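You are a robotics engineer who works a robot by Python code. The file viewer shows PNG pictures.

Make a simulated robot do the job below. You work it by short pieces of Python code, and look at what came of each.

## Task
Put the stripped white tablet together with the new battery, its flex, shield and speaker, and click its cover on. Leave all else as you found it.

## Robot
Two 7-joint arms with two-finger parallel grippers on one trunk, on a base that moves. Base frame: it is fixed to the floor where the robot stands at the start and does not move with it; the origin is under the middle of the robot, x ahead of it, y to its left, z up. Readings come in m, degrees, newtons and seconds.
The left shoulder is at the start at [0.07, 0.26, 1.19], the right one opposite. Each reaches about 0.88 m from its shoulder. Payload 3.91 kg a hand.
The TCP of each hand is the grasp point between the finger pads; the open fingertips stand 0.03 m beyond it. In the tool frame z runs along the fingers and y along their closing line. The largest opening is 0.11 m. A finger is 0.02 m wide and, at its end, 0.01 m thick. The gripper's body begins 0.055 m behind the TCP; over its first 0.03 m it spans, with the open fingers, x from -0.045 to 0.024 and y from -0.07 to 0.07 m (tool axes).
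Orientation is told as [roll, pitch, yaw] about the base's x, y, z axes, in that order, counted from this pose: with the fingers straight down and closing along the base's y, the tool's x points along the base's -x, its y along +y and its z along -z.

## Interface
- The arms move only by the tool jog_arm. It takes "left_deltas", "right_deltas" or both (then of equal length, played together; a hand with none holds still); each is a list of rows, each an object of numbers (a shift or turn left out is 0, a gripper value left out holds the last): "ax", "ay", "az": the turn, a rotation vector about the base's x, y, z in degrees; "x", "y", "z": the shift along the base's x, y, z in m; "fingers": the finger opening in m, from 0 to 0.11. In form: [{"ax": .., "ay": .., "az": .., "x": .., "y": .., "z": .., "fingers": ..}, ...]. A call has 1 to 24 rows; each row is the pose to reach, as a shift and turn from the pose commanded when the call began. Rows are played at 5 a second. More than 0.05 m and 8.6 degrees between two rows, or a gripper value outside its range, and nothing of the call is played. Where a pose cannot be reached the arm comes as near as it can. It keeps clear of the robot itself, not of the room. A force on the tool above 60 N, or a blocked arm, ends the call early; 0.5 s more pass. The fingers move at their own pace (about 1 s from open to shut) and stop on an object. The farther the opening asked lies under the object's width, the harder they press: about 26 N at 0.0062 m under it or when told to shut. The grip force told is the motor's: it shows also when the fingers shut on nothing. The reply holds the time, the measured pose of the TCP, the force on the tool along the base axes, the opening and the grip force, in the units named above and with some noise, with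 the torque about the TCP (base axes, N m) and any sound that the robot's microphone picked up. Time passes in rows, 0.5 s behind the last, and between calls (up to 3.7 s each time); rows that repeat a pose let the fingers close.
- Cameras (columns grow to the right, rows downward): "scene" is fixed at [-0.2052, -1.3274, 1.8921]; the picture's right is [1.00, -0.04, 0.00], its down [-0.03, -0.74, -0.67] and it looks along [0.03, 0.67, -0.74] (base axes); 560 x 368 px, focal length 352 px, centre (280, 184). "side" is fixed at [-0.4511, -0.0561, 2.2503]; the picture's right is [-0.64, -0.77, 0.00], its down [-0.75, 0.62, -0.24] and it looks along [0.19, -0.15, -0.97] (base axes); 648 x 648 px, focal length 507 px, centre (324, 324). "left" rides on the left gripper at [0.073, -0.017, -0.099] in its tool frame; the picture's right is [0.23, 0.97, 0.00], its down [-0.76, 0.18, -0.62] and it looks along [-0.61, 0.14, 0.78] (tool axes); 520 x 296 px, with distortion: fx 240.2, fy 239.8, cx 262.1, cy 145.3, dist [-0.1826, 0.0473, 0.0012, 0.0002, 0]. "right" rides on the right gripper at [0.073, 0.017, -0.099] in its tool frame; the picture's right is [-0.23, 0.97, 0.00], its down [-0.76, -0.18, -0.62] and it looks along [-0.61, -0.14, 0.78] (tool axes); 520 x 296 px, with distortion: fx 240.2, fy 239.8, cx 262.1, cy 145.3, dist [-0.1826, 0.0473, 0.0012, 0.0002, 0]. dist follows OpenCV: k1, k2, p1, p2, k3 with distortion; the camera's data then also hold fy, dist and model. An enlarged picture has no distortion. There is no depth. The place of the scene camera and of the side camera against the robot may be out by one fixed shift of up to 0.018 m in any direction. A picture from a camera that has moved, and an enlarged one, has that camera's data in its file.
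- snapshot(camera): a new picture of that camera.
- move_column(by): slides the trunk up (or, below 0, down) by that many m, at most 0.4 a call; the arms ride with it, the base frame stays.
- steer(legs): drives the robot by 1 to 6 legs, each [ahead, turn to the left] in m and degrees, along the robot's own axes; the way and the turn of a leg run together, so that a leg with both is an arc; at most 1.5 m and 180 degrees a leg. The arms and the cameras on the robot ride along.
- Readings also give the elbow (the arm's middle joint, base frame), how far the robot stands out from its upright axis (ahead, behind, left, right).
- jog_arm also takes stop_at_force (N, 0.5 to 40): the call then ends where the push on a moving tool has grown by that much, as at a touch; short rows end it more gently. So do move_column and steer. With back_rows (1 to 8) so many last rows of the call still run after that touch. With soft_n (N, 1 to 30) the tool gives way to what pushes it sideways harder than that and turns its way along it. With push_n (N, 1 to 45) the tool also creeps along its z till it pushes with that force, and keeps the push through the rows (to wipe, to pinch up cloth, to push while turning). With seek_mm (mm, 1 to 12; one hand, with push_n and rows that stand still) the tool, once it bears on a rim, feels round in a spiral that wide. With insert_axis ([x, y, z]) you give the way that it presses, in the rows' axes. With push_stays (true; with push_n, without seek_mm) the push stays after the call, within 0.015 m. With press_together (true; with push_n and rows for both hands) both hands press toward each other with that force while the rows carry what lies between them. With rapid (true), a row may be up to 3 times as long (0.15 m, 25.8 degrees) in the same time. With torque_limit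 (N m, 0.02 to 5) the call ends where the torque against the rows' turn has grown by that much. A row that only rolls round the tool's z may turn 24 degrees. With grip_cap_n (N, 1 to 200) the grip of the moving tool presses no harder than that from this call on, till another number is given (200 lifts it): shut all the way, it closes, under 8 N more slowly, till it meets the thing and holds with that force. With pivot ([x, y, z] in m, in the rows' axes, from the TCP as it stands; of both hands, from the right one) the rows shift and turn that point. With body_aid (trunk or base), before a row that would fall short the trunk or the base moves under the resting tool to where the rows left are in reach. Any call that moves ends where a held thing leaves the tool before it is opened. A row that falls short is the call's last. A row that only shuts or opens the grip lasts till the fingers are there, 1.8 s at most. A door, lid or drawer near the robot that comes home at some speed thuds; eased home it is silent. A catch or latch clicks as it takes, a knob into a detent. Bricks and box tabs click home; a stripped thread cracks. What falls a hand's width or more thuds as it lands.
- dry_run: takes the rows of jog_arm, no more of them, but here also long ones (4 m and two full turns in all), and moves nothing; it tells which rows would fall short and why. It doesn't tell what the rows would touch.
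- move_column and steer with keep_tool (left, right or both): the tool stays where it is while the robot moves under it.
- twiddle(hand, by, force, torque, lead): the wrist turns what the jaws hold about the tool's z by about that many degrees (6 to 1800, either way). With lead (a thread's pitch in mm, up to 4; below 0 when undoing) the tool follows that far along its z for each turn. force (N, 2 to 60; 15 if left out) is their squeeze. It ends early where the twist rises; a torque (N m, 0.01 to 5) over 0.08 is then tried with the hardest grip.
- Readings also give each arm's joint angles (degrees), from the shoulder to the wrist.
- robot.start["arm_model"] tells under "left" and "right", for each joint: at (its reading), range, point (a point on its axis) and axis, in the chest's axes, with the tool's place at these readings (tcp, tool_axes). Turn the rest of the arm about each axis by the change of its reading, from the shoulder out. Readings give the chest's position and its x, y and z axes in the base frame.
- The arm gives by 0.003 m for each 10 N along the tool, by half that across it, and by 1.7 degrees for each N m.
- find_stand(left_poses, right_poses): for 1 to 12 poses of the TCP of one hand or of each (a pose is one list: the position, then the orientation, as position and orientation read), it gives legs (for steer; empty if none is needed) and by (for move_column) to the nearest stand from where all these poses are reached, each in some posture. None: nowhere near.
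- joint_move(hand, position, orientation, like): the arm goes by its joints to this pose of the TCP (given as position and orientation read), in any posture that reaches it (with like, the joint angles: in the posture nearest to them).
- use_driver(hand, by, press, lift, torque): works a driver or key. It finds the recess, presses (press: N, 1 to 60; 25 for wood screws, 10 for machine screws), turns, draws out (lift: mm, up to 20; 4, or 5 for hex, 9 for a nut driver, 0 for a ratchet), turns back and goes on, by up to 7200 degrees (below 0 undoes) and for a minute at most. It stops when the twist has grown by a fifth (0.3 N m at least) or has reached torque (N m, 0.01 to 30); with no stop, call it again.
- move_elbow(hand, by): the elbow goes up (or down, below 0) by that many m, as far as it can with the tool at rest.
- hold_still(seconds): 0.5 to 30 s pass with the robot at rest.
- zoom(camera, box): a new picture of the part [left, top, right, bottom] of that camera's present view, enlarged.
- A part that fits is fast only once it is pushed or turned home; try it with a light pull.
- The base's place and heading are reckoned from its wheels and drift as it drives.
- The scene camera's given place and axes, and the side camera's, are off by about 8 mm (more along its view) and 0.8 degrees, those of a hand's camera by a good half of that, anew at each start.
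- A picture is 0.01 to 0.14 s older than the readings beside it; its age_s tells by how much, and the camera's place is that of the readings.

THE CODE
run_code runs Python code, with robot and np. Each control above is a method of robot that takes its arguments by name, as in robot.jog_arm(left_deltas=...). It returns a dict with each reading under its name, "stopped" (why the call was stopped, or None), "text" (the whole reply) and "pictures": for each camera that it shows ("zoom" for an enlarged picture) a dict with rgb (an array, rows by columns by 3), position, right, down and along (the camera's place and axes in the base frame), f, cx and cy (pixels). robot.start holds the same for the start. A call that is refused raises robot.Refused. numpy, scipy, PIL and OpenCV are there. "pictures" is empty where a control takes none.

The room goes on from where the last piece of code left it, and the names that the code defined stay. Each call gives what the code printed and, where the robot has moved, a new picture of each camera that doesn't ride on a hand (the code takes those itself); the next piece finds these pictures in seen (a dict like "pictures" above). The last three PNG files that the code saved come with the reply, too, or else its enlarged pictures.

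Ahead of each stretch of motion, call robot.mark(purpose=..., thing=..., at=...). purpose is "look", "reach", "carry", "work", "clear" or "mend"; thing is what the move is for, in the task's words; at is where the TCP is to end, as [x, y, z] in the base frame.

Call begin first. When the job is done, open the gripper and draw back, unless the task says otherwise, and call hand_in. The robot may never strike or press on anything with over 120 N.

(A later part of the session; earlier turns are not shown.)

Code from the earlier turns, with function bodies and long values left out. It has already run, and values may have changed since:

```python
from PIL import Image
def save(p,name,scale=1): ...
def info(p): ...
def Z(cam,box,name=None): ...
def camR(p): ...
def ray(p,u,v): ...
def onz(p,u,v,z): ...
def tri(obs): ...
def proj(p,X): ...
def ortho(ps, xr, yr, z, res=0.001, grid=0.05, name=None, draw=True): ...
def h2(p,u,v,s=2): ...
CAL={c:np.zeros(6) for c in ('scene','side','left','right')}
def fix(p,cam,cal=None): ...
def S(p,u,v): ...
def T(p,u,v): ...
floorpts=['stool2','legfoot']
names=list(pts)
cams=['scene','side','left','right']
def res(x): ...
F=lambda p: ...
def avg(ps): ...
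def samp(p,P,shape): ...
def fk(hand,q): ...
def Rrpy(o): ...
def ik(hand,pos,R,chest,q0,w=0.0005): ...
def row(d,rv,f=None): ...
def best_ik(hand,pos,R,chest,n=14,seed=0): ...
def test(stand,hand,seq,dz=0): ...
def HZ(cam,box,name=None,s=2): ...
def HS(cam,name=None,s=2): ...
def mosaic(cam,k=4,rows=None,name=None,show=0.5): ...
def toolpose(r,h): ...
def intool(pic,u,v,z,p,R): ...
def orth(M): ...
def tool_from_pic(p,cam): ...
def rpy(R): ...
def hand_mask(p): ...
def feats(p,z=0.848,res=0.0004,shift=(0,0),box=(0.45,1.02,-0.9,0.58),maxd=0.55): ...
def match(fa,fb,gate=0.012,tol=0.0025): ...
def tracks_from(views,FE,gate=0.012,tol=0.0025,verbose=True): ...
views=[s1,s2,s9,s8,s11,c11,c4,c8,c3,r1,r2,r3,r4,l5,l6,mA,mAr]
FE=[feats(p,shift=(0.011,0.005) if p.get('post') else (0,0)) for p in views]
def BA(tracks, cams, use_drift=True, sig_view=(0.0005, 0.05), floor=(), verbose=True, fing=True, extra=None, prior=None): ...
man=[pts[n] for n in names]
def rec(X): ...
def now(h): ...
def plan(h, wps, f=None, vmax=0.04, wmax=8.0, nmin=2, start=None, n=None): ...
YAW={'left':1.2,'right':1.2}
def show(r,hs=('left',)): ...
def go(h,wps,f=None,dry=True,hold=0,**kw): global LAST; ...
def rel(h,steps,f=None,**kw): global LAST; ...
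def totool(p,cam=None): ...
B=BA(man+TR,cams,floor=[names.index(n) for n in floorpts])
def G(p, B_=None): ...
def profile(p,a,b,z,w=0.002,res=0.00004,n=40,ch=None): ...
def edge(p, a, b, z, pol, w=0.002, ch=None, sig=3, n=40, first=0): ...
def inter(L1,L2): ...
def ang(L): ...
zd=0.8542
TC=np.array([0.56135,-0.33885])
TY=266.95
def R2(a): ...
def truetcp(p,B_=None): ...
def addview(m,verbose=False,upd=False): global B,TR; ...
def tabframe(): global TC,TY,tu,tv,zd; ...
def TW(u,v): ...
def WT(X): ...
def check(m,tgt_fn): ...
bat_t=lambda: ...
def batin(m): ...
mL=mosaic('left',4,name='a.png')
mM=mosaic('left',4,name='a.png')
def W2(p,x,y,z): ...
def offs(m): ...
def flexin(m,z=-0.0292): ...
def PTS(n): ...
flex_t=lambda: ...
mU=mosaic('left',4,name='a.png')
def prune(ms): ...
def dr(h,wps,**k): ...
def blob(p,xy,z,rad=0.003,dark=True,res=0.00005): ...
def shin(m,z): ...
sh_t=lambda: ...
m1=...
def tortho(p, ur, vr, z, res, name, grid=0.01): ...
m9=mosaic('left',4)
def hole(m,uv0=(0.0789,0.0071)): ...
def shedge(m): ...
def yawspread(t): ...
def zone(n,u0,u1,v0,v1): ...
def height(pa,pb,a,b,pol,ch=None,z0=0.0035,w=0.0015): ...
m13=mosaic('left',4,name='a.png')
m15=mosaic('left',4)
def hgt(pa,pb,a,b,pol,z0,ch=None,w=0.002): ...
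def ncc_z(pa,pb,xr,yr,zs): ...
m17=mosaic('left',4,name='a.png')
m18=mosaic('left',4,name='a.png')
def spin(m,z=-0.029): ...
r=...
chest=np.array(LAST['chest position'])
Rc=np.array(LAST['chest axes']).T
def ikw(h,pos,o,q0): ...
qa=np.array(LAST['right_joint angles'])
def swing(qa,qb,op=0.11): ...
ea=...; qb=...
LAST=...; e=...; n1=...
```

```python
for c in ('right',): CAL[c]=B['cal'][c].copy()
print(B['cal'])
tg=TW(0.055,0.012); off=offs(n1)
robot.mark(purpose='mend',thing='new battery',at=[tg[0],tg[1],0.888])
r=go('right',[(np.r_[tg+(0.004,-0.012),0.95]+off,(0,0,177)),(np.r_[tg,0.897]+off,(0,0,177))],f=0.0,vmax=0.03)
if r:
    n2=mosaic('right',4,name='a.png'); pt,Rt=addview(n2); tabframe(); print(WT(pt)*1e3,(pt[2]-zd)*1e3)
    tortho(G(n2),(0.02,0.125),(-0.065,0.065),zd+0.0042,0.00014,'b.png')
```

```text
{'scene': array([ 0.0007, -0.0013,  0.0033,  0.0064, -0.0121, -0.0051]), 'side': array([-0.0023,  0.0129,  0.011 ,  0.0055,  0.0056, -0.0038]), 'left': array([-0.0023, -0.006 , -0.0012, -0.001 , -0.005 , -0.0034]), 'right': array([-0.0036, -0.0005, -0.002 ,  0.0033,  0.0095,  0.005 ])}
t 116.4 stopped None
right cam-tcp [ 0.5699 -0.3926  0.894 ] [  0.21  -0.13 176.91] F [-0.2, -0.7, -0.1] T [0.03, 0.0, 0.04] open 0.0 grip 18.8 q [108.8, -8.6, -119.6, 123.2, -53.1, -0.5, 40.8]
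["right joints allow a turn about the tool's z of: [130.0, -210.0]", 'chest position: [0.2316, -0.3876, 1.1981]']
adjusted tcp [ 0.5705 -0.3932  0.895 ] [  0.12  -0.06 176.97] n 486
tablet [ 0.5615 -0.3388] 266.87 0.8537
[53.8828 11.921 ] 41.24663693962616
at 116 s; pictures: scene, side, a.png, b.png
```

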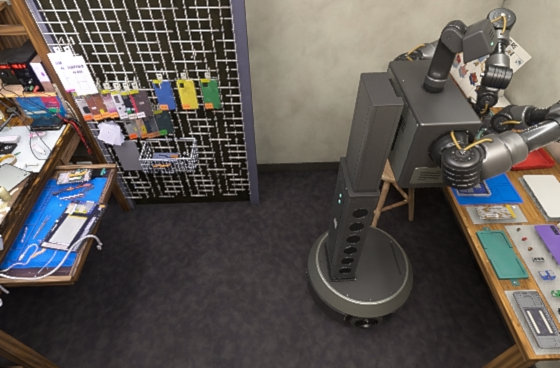

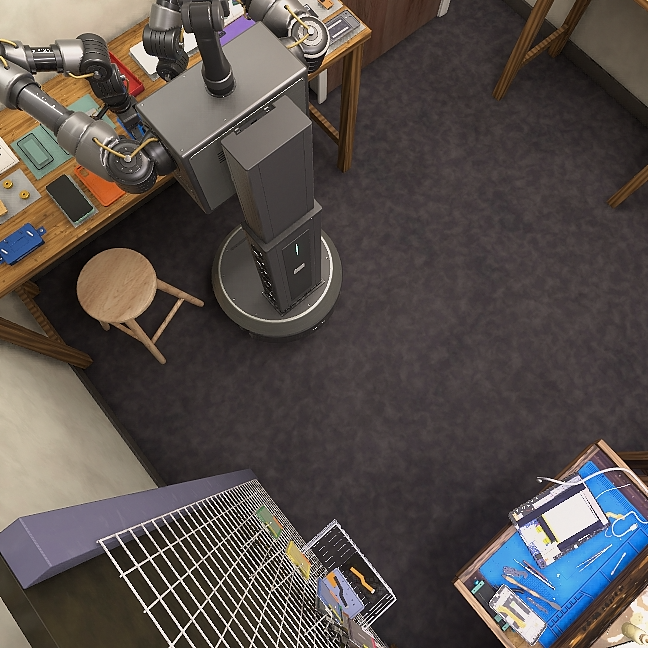

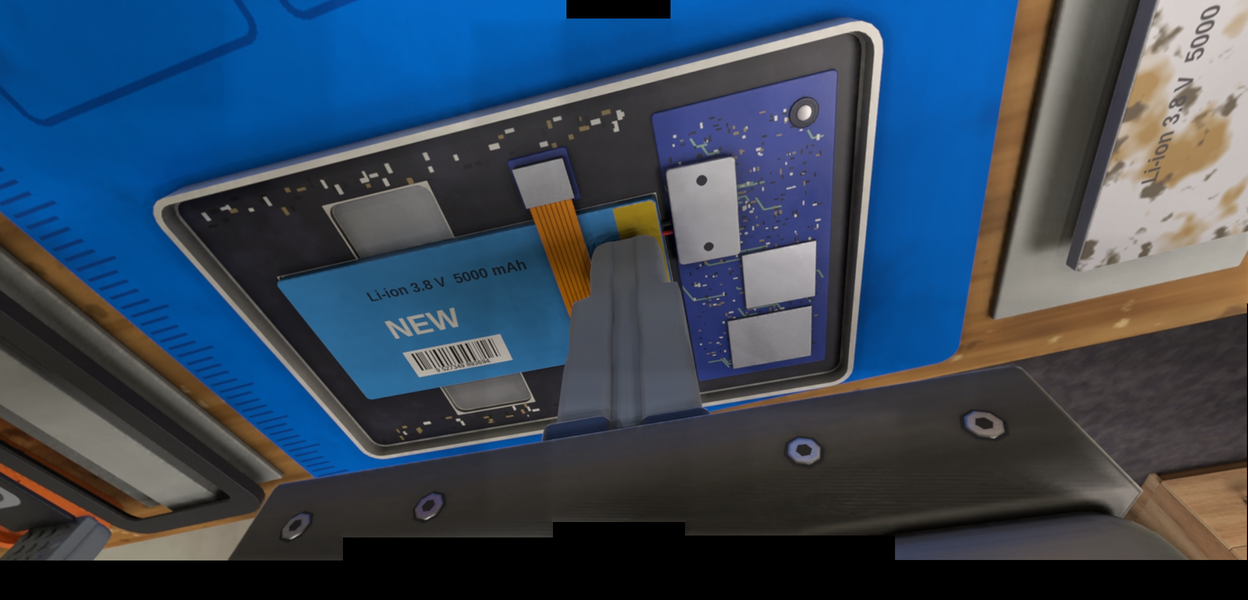

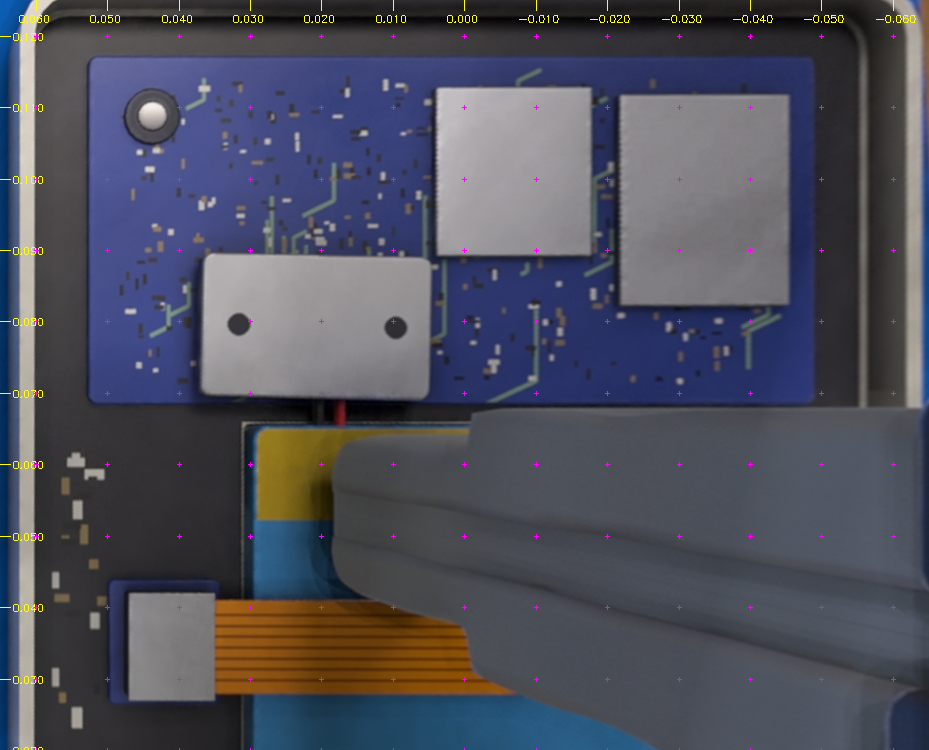

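```python
r=rel('right',[(0,-0.4,-2.5),(0,-0.7,-4.5)]+[(0,-0.7,-z) for z in (6,7,8,9,10,11,12,13)],stop_at_force=12)
n3=mosaic('right',4); pt,Rt=addview(n3); tabframe(); print(WT(pt)*1e3,(pt[2]-zd)*1e3)
tortho(G(n3),(0.02,0.125),(-0.065,0.065),zd+0.0042,0.00014,'b.png');
```

```text
t 119.1 stopped stopped in row 10 (right hand): the force on the tool changed by as much as was asked; the commanded pose now lies on the row's line, as far along as the tool got
right cam-tcp [ 0.5691 -0.3938  0.8876] [  0.08  -0.1  177.  ] F [-0.1, -0.9, 1.2] T [0.0, 0.0, -0.01] open 0.0 grip 19.2 q [107.8, -8.7, -120.1, 123.1, -53.2, -1.6, 40.7]
["right joints allow a turn about the tool's z of: [130.0, -210.0]", 'chest position: [0.2312, -0.3875, 1.198]', 'heard: snap', "stopped in row 10 (right hand): the force on the tool changed by as much as was asked; the commanded pose now lies on the row's line, as far along as the tool got"]
adjusted tcp [ 0.5695 -0.3939  0.8881] [  0.08   0.02 176.94] n 550
tablet [ 0.5616 -0.3388] 266.86 0.8536
[54.6181 10.9256] 34.449332013673725
at 119 s; pictures: scene, side, b.png
```

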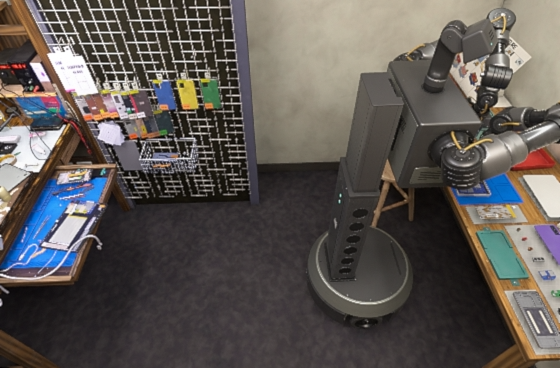

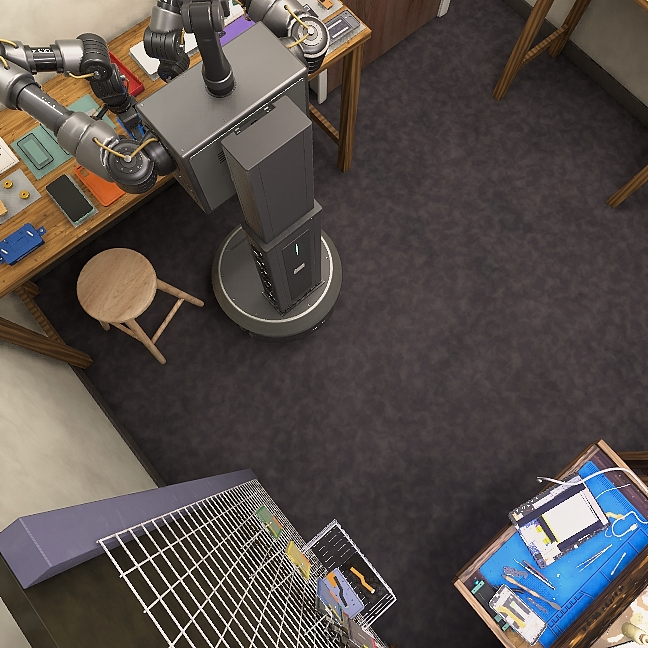

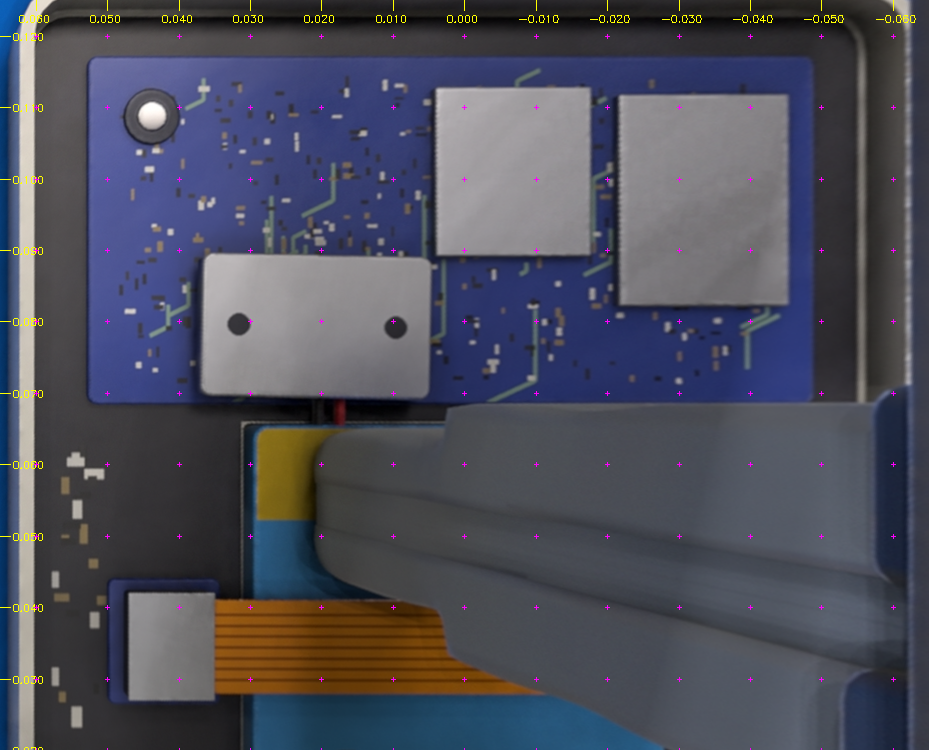

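```python
def holes(m,c=(0.0794,0.0207)):
    g=G(m); h=[WT(blob(g,TW(c[0],c[1]+s*0.011),zd+0.0043,rad=0.003))*1e3 for s in (1,-1)]; d=h[0]-h[1]
    print('shield',(h[0]+h[1])/2,'yaw',round(np.degrees(np.arctan2(-d[0],d[1])),2),'len',round(np.linalg.norm(d),2))
holes(n3)
d=(TW(0.0792,0.0205)-pt[:2])*1e3; print(d)
robot.mark(purpose='mend',thing='shield',at=[*TW(0.0792,0.0205),0.8895])
r=rel('right',[(0,0,3),(0.1*d[0],0.1*d[1],7),(0.5*d[0],0.5*d[1],9),(0.9*d[0],0.9*d[1],7.5),(d[0],d[1],5)])
n4=mosaic('right',4); prune([n2]); pt,Rt=addview(n4); tabframe(); print(WT(pt)*1e3,(pt[2]-zd)*1e3)
d=(TW(0.0792,0.0205)-pt[:2])*1e3*0.5
r=rel('right',[(d[0],d[1],-z) for z in (1,2,2.8,3.6,4.4,5.2,6)],stop_at_force=2)
n5=mosaic('right',4); prune([n4]); pt,Rt=addview(n5); tabframe(); print(WT(pt)*1e3,(pt[2]-zd)*1e3)
tortho(G(n5),(0.05,0.11),(-0.02,0.055),zd+0.0043,0.0001,'b.png');
```

```text
shield [79.4098 20.6758] yaw -1.29 len 21.95
[  8.2136 -25.0694]
t 120.4 stopped None
right cam-tcp [ 0.5789 -0.4206  0.893 ] [  0.04  -0.09 176.9 ] F [0.9, -0.7, -0.3] T [-0.03, -0.01, 0.01] open 0.0 grip 18.3 q [108.4, -4.4, -121.0, 125.6, -53.3, -2.3, 38.3]
["right joints allow a turn about the tool's z of: [130.0, -210.0]", 'chest position: [0.2316, -0.3875, 1.1981]']
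adjusted tcp [ 0.5791 -0.4196  0.8929] [  0.04  -0.01 176.96] n 549
tablet [ 0.5617 -0.3387] 266.87 0.8534
[79.8354 21.7702] 39.4673376386242
t 122.0 stopped stopped in row 6 (right hand): the force on the tool changed by as much as was asked; the commanded pose now lies on the row's line, as far along as the tool got
right cam-tcp [ 0.5783 -0.42    0.8899] [  0.15  -0.03 176.9 ] F [0.8, 1.0, 0.9] T [0.0, 0.0, 0.02] open 0.0 grip 18.1 q [107.9, -4.6, -121.2, 125.5, -53.4, -2.7, 38.4]
["right joints allow a turn about the tool's z of: [130.0, -210.0]", 'chest position: [0.2314, -0.3876, 1.198]', 'heard: snap, pop', "stopped in row 6 (right hand): the force on the tool changed by as much as was asked; the commanded pose now lies on the row's line, as far along as the tool got"]
adjusted tcp [ 0.5781 -0.4196  0.8894] [  0.11  -0.02 176.96] n 542
tablet [ 0.5617 -0.3387] 266.88 0.8534
[79.8648 20.7209] 36.03277292194284
at 122 s; pictures: scene, side, b.png
```

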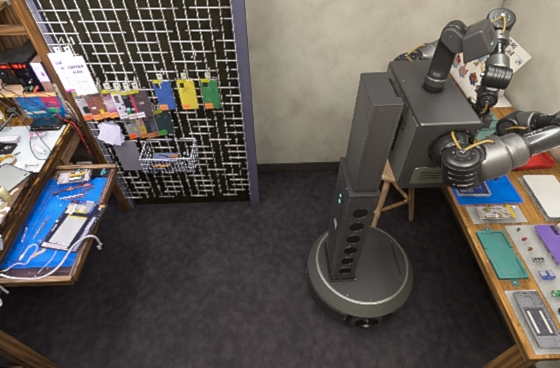

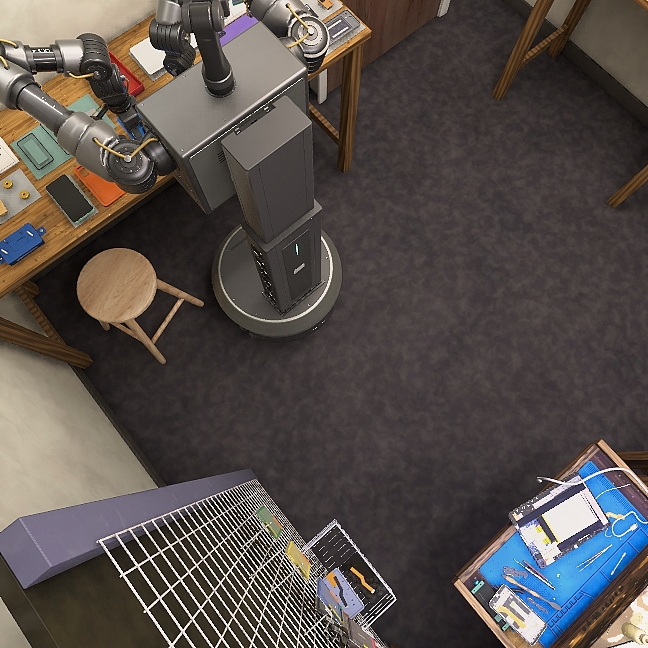

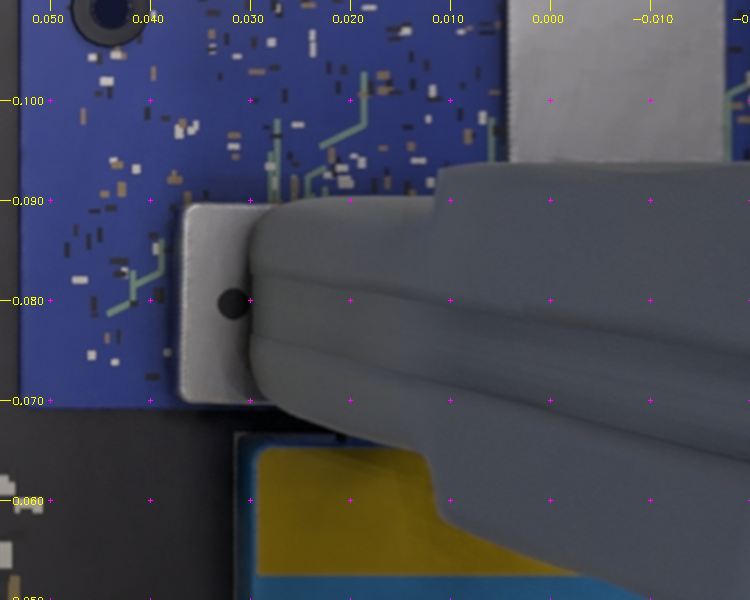

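```python
def shpose(m):
    g=G(m); z=zd+0.0045
    Lf=edge(g,TW(0.072,0.036),TW(0.086,0.036),z,-1,w=0.003,ch=(1,0.3,-0.7)); Lh=edge(g,TW(0.089,0.031),TW(0.089,0.0345),z,1,w=0.003,ch=(1,0.3,-0.7),n=12)
    print('far end v',np.round(WT((Lf[0]+Lf[1])/2)[1]*1e3,2),'angle',round((ang(Lf)-TY+180)%360-180,2),'head edge u',np.round(WT((Lh[0]+Lh[1])/2)[0]*1e3,2))
shpose(n3); shpose(n5)
r=rel('right',[(-0.3,0.35,-0.3,0,0,0.4),(-0.55,0.7,-0.3,0,0,0.8),(-0.7,0.9,-0.3,0,0,1.1)])
n6=mosaic('right',4); prune([n5]); pt,Rt=addview(n6); tabframe(); print(WT(pt)*1e3,(pt[2]-zd)*1e3); shpose(n6)
tortho(G(n6),(0.05,0.11),(-0.02,0.055),zd+0.0045,0.0001,'b.png');
```

```text
far end v 36.85 angle -1.45 head edge u 89.51
far end v 37.0 angle -1.59 head edge u 89.72
t 123.0 stopped None
right cam-tcp [ 0.5772 -0.4192  0.8892] [  0.17  -0.05 178.32] F [-0.1, -0.4, 0.1] T [-0.02, 0.02, 0.02] open 0.0 grip 18.7 q [108.0, -4.7, -121.1, 125.6, -53.4, -2.6, 37.3]
["right joints allow a turn about the tool's z of: [130.0, -210.0]", 'chest position: [0.2314, -0.3875, 1.1981]']
adjusted tcp [ 0.5772 -0.4189  0.8906] [  0.11  -0.   178.3 ] n 515
tablet [ 0.5617 -0.3387] 266.87 0.8533
[79.1444 19.8957] 37.24619429009201
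far end v 36.99 angle -1.4 head edge u 89.72
at 123 s; pictures: scene, side, b.png
```

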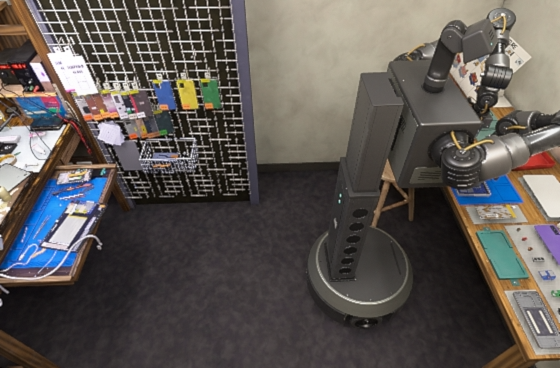

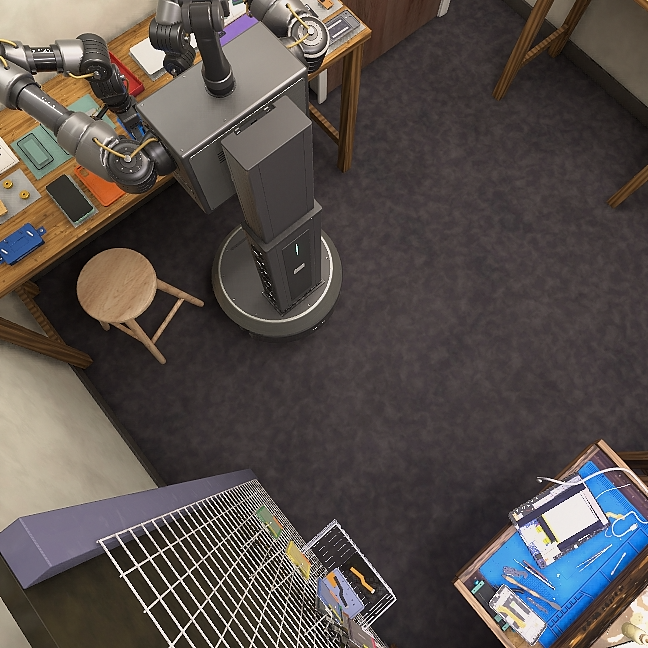

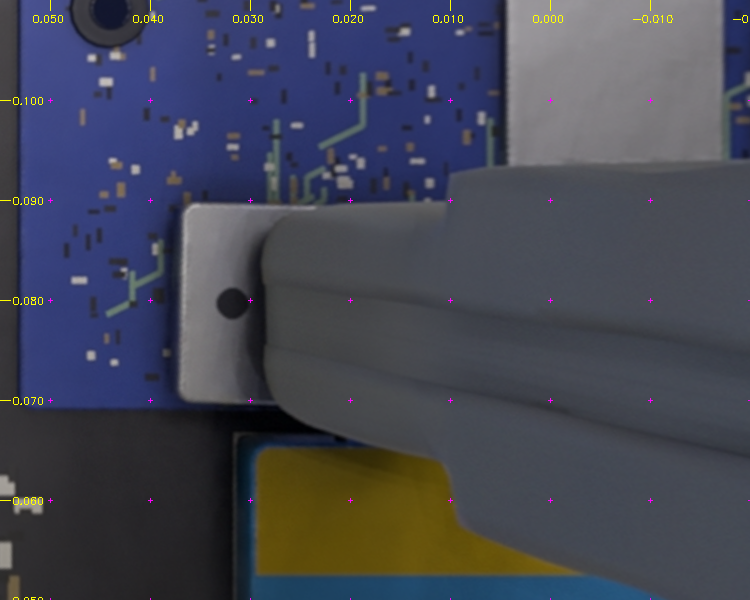

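```python
r=rel('right',[(0,0,0)]*4,push_n=4)
n7=mosaic('right',4); prune([n6]); pt,Rt=addview(n7); tabframe(); print(WT(pt)*1e3,(pt[2]-zd)*1e3); shpose(n7)
tortho(G(n7),(0.05,0.11),(-0.02,0.055),zd+0.0045,0.0001,'b.png');
```

```text
t 124.0 stopped None
right cam-tcp [ 0.5763 -0.4199  0.8883] [  0.2   -0.09 178.14] F [0.3, -0.3, 6.9] T [0.0, -0.01, 0.0] open 0.0 grip 18.8 q [107.8, -4.8, -121.1, 125.6, -53.5, -2.8, 37.4]
["right joints allow a turn about the tool's z of: [130.0, -210.0]", 'chest position: [0.2311, -0.3875, 1.1982]']
adjusted tcp [ 0.5765 -0.419   0.8893] [  0.12   0.01 178.27] n 542
tablet [ 0.5617 -0.3387] 266.88 0.8533
[79.335  19.0609] 35.96831634814357
far end v 36.99 angle -1.51 head edge u 89.71
at 124 s; pictures: scene, side, b.png
```

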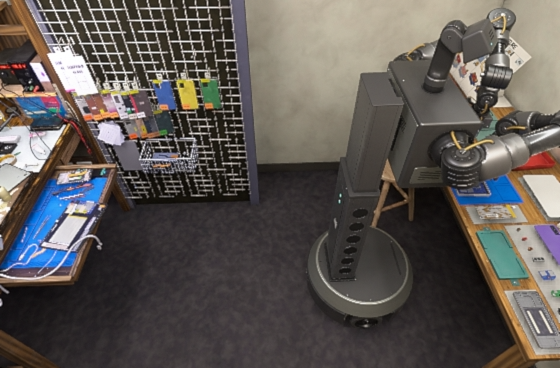

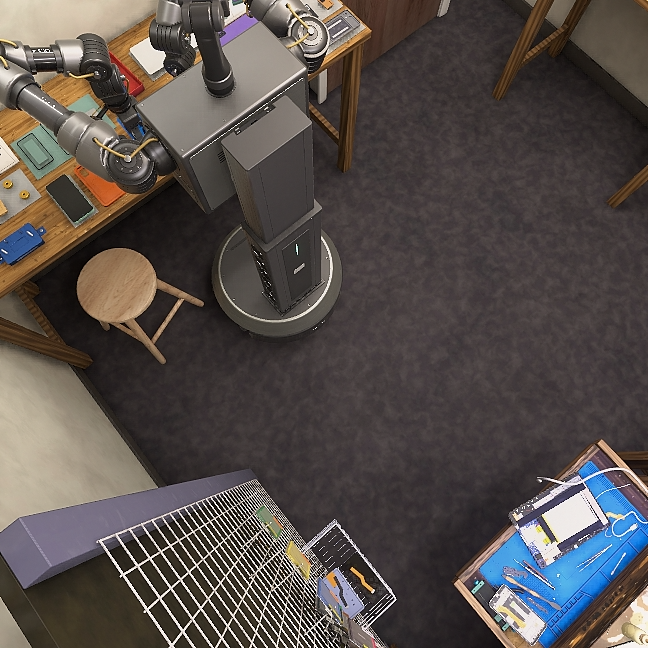

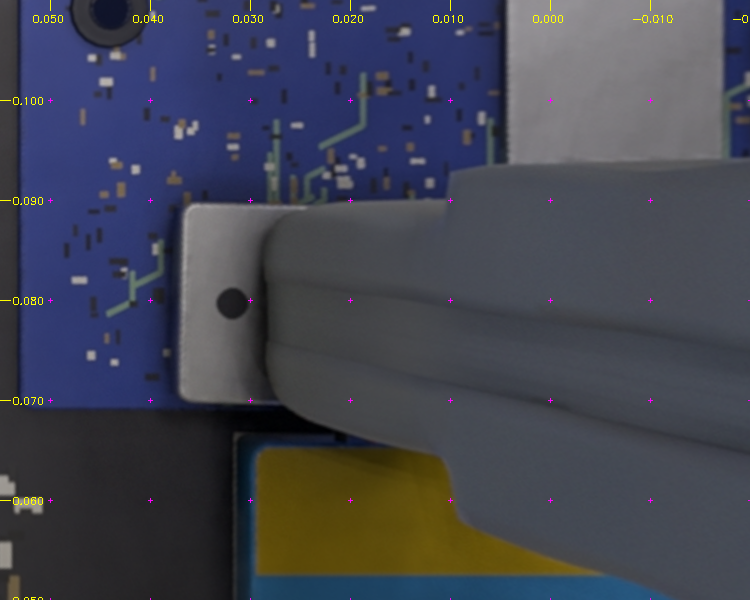

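```python
r=rel('right',[(-0.25,0.35,0,0,0,0.4),(-0.5,0.7,0,0,0,0.8),(-0.75,1.05,0,0,0,1.2),(-0.75,1.05,0,0,0,1.2)],push_n=4)
n8=mosaic('right',4); prune([n7]); pt,Rt=addview(n8); tabframe(); print(WT(pt)*1e3,(pt[2]-zd)*1e3); shpose(n8)
tortho(G(n8),(0.05,0.11),(-0.02,0.055),zd+0.0045,0.0001,'b.png');
```

```text
t 125.0 stopped None
right cam-tcp [ 0.5761 -0.4186  0.8884] [  0.45   0.02 179.17] F [1.8, -1.9, 3.5] T [-0.07, -0.07, -0.01] open 0.0 grip 18.5 q [107.9, -5.1, -121.1, 125.6, -53.7, -2.7, 36.8]
["right joints allow a turn about the tool's z of: [130.0, -210.0]", 'chest position: [0.2315, -0.3878, 1.1981]']
adjusted tcp [ 0.5763 -0.4187  0.8894] [  0.35   0.13 179.18] n 563
tablet [ 0.5617 -0.3388] 266.87 0.8534
[79.0551 18.9733] 35.99687981105249
far end v 36.97 angle -1.58 head edge u 89.68
at 125 s; pictures: scene, side, b.png
```

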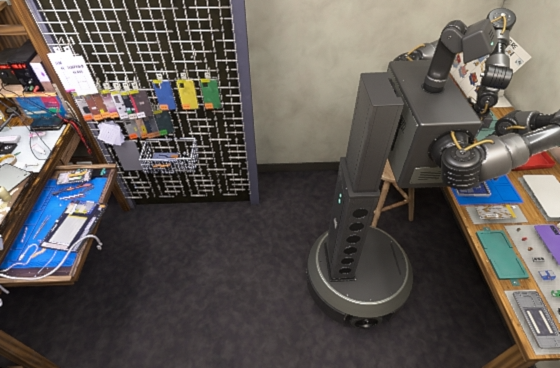

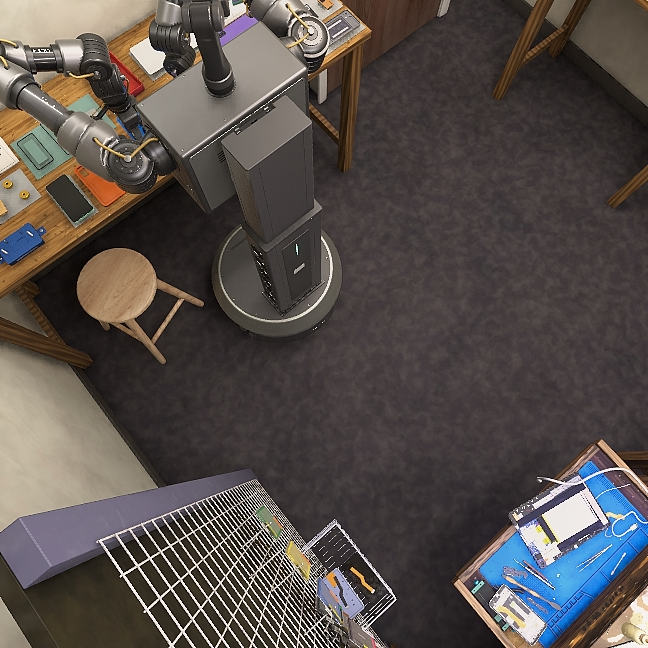

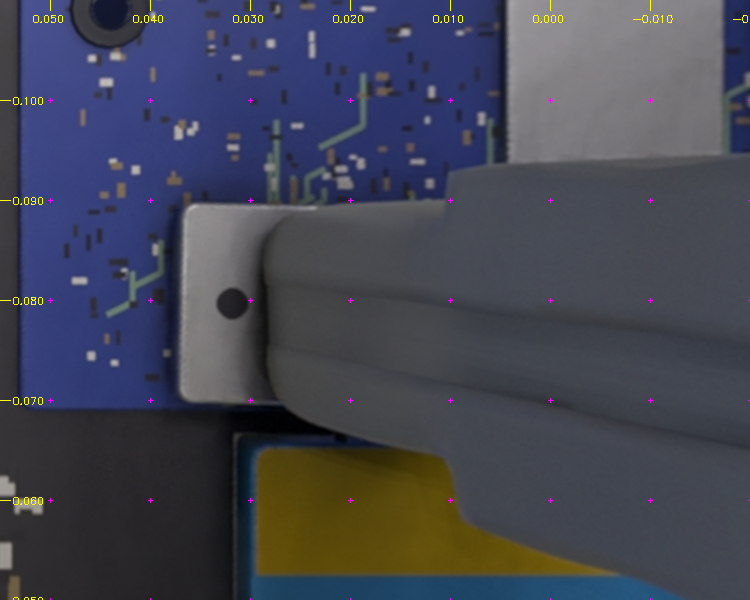

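```python
allv=[('mL pre-snap',mL),('mM snap',mM),('mU',mU),('m1',m1),('m9',m9),('m13',m13),('m15 shield snap',m15),('n1 popped',n1),('n2',n2),('n3 snap',n3),('n4',n4),('n5 snap,pop',n5),('n8',n8)]
extra=[m for _,m in allv if not any(v is m for v in views)]
for m in extra: views.append(m); FE.append(feats(m,shift=(0.0105,0.007)))
TR=tracks_from(views,FE,verbose=False); B=BA(man+TR,cams,floor=[names.index(n) for n in floorpts],verbose=False); tabframe()
for nm,m in allv:
    g=G(m); z=zd+0.0029
    e=edge(g,TW(0.052,0.022),TW(0.052,0.028),z,-1,w=0.0012,ch=(1,0,-1),n=12)
    f=edge(g,TW(0.054,0.0289),TW(0.063,0.0289),z,-1,w=0.0012,ch=(1,1,-1),n=15)
    n_=edge(g,TW(0.054,-0.0289),TW(0.063,-0.0289),z,1,w=0.0012,ch=(1,1,-1),n=15)
    x=edge(g,TW(0.0411,0.020),TW(0.0411,0.028),zd+0.004,1,w=0.0012,ch=(1,0,-1),n=12)
    print('%-16s band u %.2f far v %.2f near v %.2f flex u %.2f'%(nm,WT((e[0]+e[1])/2)[0]*1e3,WT((f[0]+f[1])/2)[1]*1e3,WT((n_[0]+n_[1])/2)[1]*1e3,WT((x[0]+x[1])/2)[0]*1e3))
A=[tortho(G(m),(0.06,0.095),(0.0,0.042),zd+0.0044,0.00008,None) for m in (m13,m15,n3,n8)]
Image.fromarray(np.vstack([np.hstack(A[:2]),np.hstack(A[2:])])).save('a.png')
```

```text
tablet [ 0.5618 -0.3387] 266.89 0.853
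mL pre-snap      band u 52.16 far v 28.59 near v -28.78 flex u 40.45
mM snap          band u 52.24 far v 28.67 near v -28.74 flex u 41.57
mU               band u 52.24 far v 28.63 near v -28.81 flex u 41.05
m1               band u 52.24 far v 28.69 near v -28.74 flex u 41.03
m9               band u 52.24 far v 28.67 near v -28.74 flex u 41.06
m13              band u 52.26 far v 28.63 near v -28.80 flex u 41.10
m15 shield snap  band u 52.24 far v 28.66 near v -28.73 flex u 41.06
n1 popped        band u 52.10 far v 28.71 near v -28.94 flex u 40.98
n2               band u 52.09 far v 28.57 near v -29.00 flex u 40.96
n3 snap          band u 52.10 far v 28.54 near v -28.62 flex u 40.97
n4               band u 52.08 far v 28.55 near v -28.84 flex u 40.97
n5 snap,pop      band u 52.07 far v 28.65 near v -29.08 flex u 40.94
n8               band u 52.07 far v 28.67 near v -28.90 flex u 40.95
at 125 s; pictures: a.png
```

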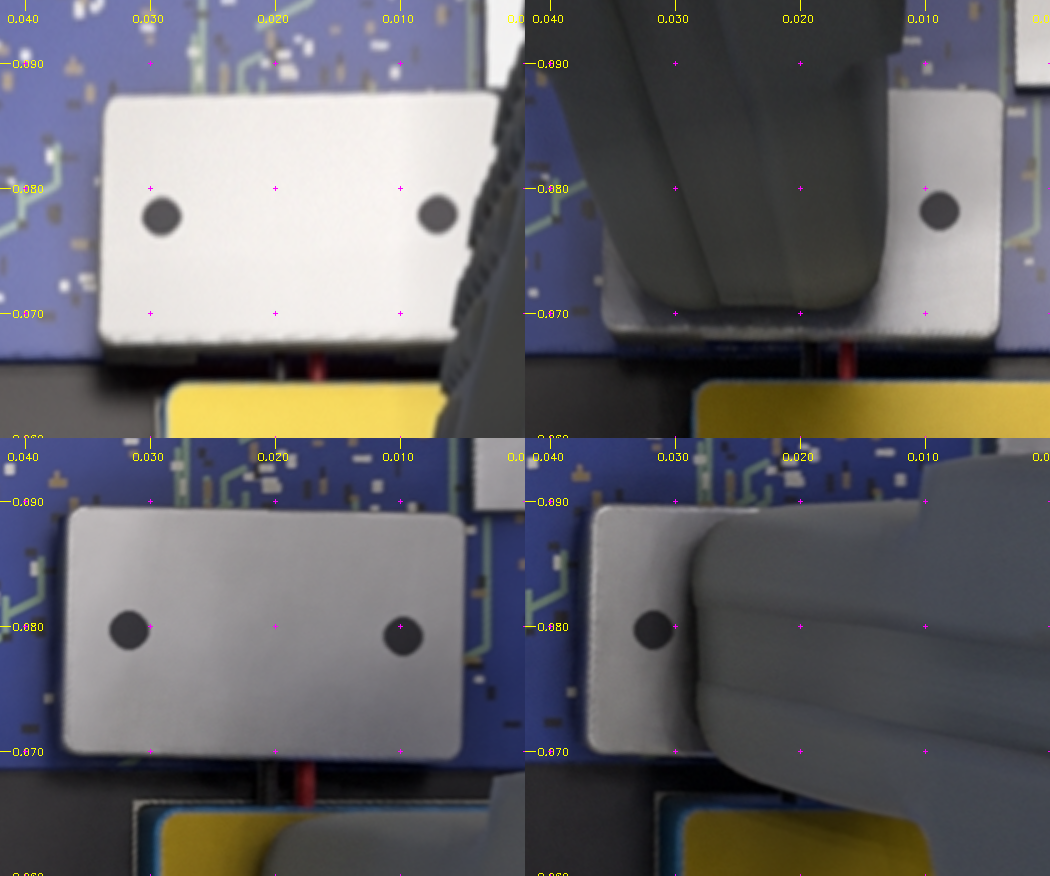

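```python
print(now('right'), now('left'), YAW)
print(TC,TY,zd, TW(0.055,0.012), TW(0.0795,0.0208))
print(LAST.keys())
print(LAST['text'])
```

```text
<lambda> (p)
(array([ 0.5761, -0.4186,  0.8884]), array([[ 0.9999, -0.0145,  0.0002],
       [-0.0145, -0.9999, -0.0078],
       [ 0.0004,  0.0078, -1.    ]])) (array([ 0.5871, -0.2153,  0.9476]), array([[ 0.0505,  0.9987, -0.0039],
       [ 0.9987, -0.0504,  0.0076],
       [ 0.0074, -0.0043, -1.    ]])) {'left': np.float64(266.9), 'right': np.float64(177.0)}
[ 0.5618 -0.3387] 266.8941487965495 0.8529802662437079 [ 0.5708 -0.3943] [ 0.5783 -0.4193]
dict_keys(['stopped', 'text', 'time_s', 'left_position', 'left_orientation', 'left_force', 'left_ft_torque', 'left_opening', 'left_grasp_force', 'left_joint angles', 'left_elbow', 'right_position', 'right_orientation', 'right_force', 'right_ft_torque', 'right_opening', 'right_grasp_force', 'right_joint angles', 'right_elbow', "right joints allow a turn about the tool's z of", 'trunk travel left (down, up)', 'robot x, y, heading', 'stands out', 'chest position', 'chest axes', 'pictures'])
time_s: 125.0
left_position: [0.5866, -0.2172, 0.9476]
left_orientation: [-0.3, 0.4, -92.8]
left_force: [-0.4, 0.7, -0.1]
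left_ft_torque: [0.01, 0.0, 0.03]
left_opening: 0.0435
left_grasp_force: 15.0
left_joint angles: [108.7, 21.4, -111.7, 139.1, -67.7, 1.1, 110.4]
left_elbow: [0.6429, -0.0078, 1.3047]
right_position: [0.5761, -0.4179, 0.89]
right_orientation: [0.3, 0.1, 179.2]
right_force: [1.8, -1.9, 3.5]
right_ft_torque: [-0.07, -0.07, -0.01]
right_opening: 0.0
right_grasp_force: 18.5
right_joint angles: [107.9, -5.1, -121.1, 125.6, -53.7, -2.7, 36.8]
right_elbow: [0.6691, -0.5811, 1.2982]
right joints allow a turn about the tool's z of: [130.0, -210.0]
trunk travel left (down, up): [-0.709, 0.231]
robot x, y, heading: [0.2347, -0.3875, 1.2]
stands out: [0.51, 0.284, 0.45, 0.323]
chest position: [0.2315, -0.3878, 1.1981]
chest axes: [[0.9998, 0.0211, -0.0002], [-0.0211, 0.9998, 0.0001], [0.0002, -0.0001, 1.0]]
at 125 s; pictures: none, as the robot has not moved
```

```python
p=TW(0.055,0.012)
robot.mark(purpose='mend',thing='battery',at=[float(p[0]),float(p[1]),0.887])
r=rel('right',[(0,0.3,2),(0,0.5,5),(0,0.5,10),(-2,8,13),(-4.5,20,13),(-5.3,24.3,11)])
show(r,('right',))
mR=mosaic('right',4,name='mr.png')
```

```text
t 126.6 stopped None
right cam-tcp [ 0.5713 -0.3905  0.8974] [  0.29  -0.09 179.34] F [-0.4, 0.2, -0.1] T [0.0, 0.02, -0.02] open 0.0 grip 18.6 q [108.5, -8.4, -118.5, 123.0, -54.4, -0.1, 38.5]
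["right joints allow a turn about the tool's z of: [130.0, -210.0]", 'chest position: [0.2315, -0.3877, 1.1981]']
t 126.6 stopped None
right cam-tcp [ 0.5713 -0.3905  0.8974] [  0.29  -0.09 179.34] F [-0.4, 0.2, -0.1] T [0.0, 0.02, -0.02] open 0.0 grip 18.6 q [108.5, -8.4, -118.5, 123.0, -54.4, -0.1, 38.5]
["right joints allow a turn about the tool's z of: [130.0, -210.0]", 'chest position: [0.2315, -0.3877, 1.1981]']
at 127 s; pictures: scene, side, mr.png
```

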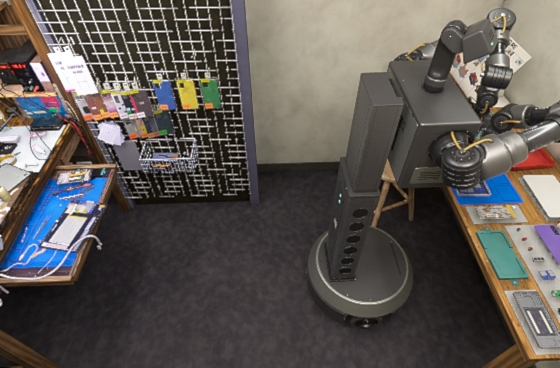

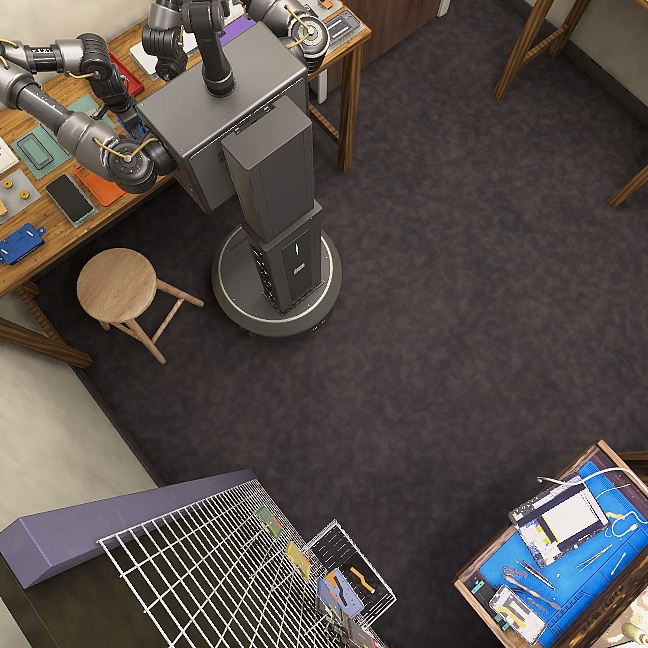

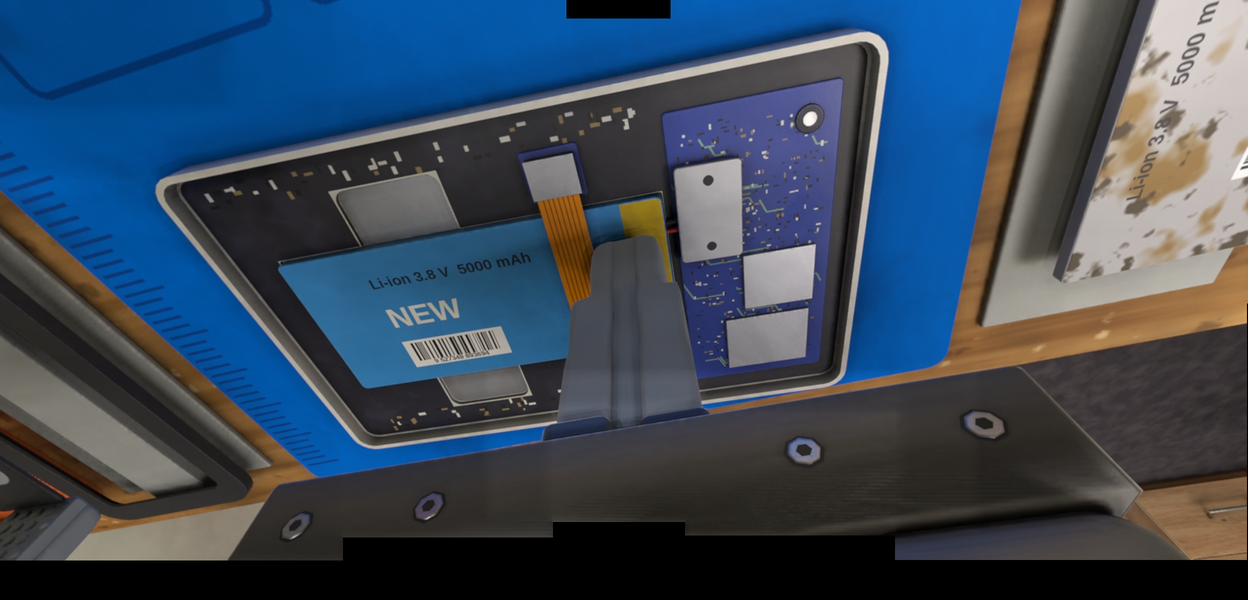

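```python
print(len(rec) if hasattr(rec,'__len__') else rec)
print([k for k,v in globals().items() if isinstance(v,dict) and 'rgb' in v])
import time
t0=time.time()
try:
    mR['held']=[]
    print(addview(mR))
except Exception as e: print('ERR',repr(e))
print(time.time()-t0)
print(truetcp(mR), offs(mR), now('right')[0])
print(tabframe())
print(shpose(mR))
```

```text
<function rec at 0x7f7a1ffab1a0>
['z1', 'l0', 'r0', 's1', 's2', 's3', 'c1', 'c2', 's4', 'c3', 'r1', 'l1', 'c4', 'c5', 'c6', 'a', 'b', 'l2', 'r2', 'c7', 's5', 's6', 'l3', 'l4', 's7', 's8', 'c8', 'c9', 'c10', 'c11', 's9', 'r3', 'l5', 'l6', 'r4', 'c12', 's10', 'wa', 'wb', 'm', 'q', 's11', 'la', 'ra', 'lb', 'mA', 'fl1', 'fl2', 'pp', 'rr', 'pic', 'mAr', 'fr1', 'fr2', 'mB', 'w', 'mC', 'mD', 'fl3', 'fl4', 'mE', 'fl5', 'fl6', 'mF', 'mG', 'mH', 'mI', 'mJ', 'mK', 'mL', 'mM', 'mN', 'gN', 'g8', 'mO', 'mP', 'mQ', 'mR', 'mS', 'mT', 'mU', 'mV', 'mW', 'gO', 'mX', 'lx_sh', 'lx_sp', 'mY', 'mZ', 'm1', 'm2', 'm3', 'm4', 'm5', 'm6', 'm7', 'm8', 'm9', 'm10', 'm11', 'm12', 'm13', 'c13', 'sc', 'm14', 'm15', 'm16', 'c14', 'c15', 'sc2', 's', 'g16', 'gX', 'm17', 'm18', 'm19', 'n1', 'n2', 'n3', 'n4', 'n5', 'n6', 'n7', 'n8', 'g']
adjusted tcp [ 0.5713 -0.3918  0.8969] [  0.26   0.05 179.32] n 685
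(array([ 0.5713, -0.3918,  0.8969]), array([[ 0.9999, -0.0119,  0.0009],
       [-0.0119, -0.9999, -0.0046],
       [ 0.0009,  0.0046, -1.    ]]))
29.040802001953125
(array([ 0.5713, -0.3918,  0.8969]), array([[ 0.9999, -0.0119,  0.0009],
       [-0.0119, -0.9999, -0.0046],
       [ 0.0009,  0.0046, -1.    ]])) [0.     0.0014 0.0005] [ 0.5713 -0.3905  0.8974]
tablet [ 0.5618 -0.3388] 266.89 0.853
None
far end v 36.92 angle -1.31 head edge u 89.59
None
at 127 s; pictures: none, as the robot has not moved
```

```python
robot.mark(purpose='mend',thing='battery',at=[0.571,-0.394,0.887])
r=rel('right',[(0,-2.0,-3),(0,-2.5,-6),(0,-2.5,-8),(0,-2.5,-9.5),(0,-2.5,-10.5),(0,-2.5,-11.5),(0,-2.5,-12.5),(0,-2.5,-13.3),(0,-2.5,-14),(0,-2.5,-14)],stop_at_force=13)
show(r,('right',))
print(r['text'])
```

```text
t 128.8 stopped None
right cam-tcp [ 0.5701 -0.3947  0.8866] [  0.17   0.01 179.17] F [0.0, -1.2, 9.3] T [-0.01, 0.02, 0.0] open 0.0 grip 18.7 q [107.1, -8.3, -119.5, 122.9, -54.3, -1.7, 37.9]
["right joints allow a turn about the tool's z of: [130.0, -210.0]", 'chest position: [0.2315, -0.3875, 1.1988]', 'heard: snap']
t 128.8 stopped None
right cam-tcp [ 0.5701 -0.3947  0.8866] [  0.17   0.01 179.17] F [0.0, -1.2, 9.3] T [-0.01, 0.02, 0.0] open 0.0 grip 18.7 q [107.1, -8.3, -119.5, 122.9, -54.3, -1.7, 37.9]
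["right joints allow a turn about the tool's z of: [130.0, -210.0]", 'chest position: [0.2315, -0.3875, 1.1988]', 'heard: snap']
time_s: 128.8
left_position: [0.5874, -0.217, 0.9474]
left_orientation: [-0.2, 0.4, -92.8]
left_force: [0.1, -0.3, -0.2]
left_ft_torque: [-0.01, 0.0, -0.04]
left_opening: 0.0435
left_grasp_force: 14.5
left_joint angles: [108.7, 21.4, -111.7, 139.1, -67.7, 1.0, 110.4]
left_elbow: [0.6429, -0.0078, 1.3047]
right_position: [0.5693, -0.3951, 0.8893]
right_orientation: [0.2, 0.0, 179.4]
right_force: [0.0, -1.2, 9.3]
right_ft_torque: [-0.01, 0.02, 0.0]
right_opening: 0.0
right_grasp_force: 18.7
right_joint angles: [107.1, -8.3, -119.5, 122.9, -54.3, -1.7, 37.9]
right_elbow: [0.6665, -0.558, 1.2956]
right joints allow a turn about the tool's z of: [130.0, -210.0]
trunk travel left (down, up): [-0.709, 0.231]
robot x, y, heading: [0.2346, -0.3875, 1.2]
stands out: [0.508, 0.284, 0.449, 0.325]
chest position: [0.2315, -0.3875, 1.1988]
chest axes: [[0.9998, 0.0211, 0.0004], [-0.0211, 0.9998, 0.0002], [-0.0004, -0.0002, 1.0]]
heard: snap
at 129 s; pictures: scene, side
```

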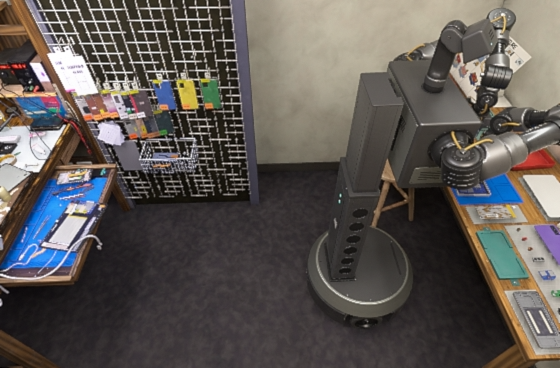

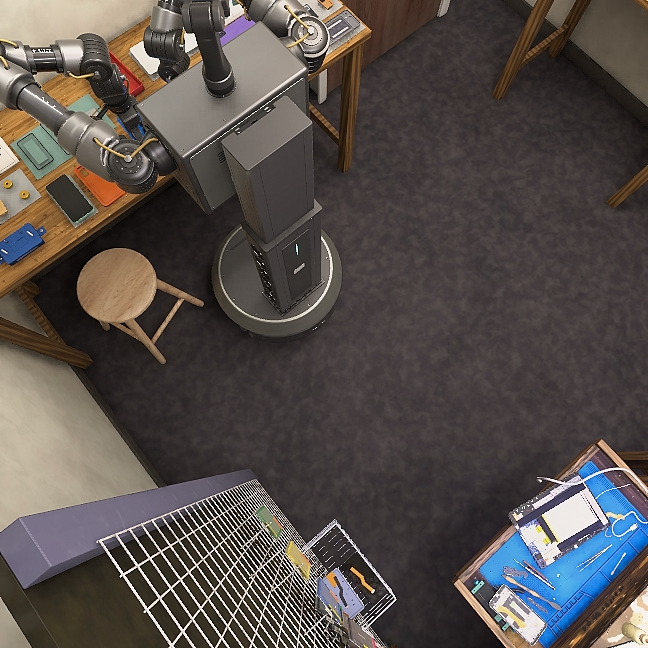

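```python
mL2=mosaic('left',4,name='ml.png')
o=tortho(G(mR),(-0.095,-0.04),(-0.07,0.07),zd,0.00015,'foot.png')
print(spin(mL2))
```

```text
speaker in hand [-1.9248  0.1155] yaw 0.32 ring size 21.900000000000002 15.15
(array([-0.0019,  0.0001]), np.float64(0.3170334327957772))
at 129 s; pictures: ml.png, foot.png
```

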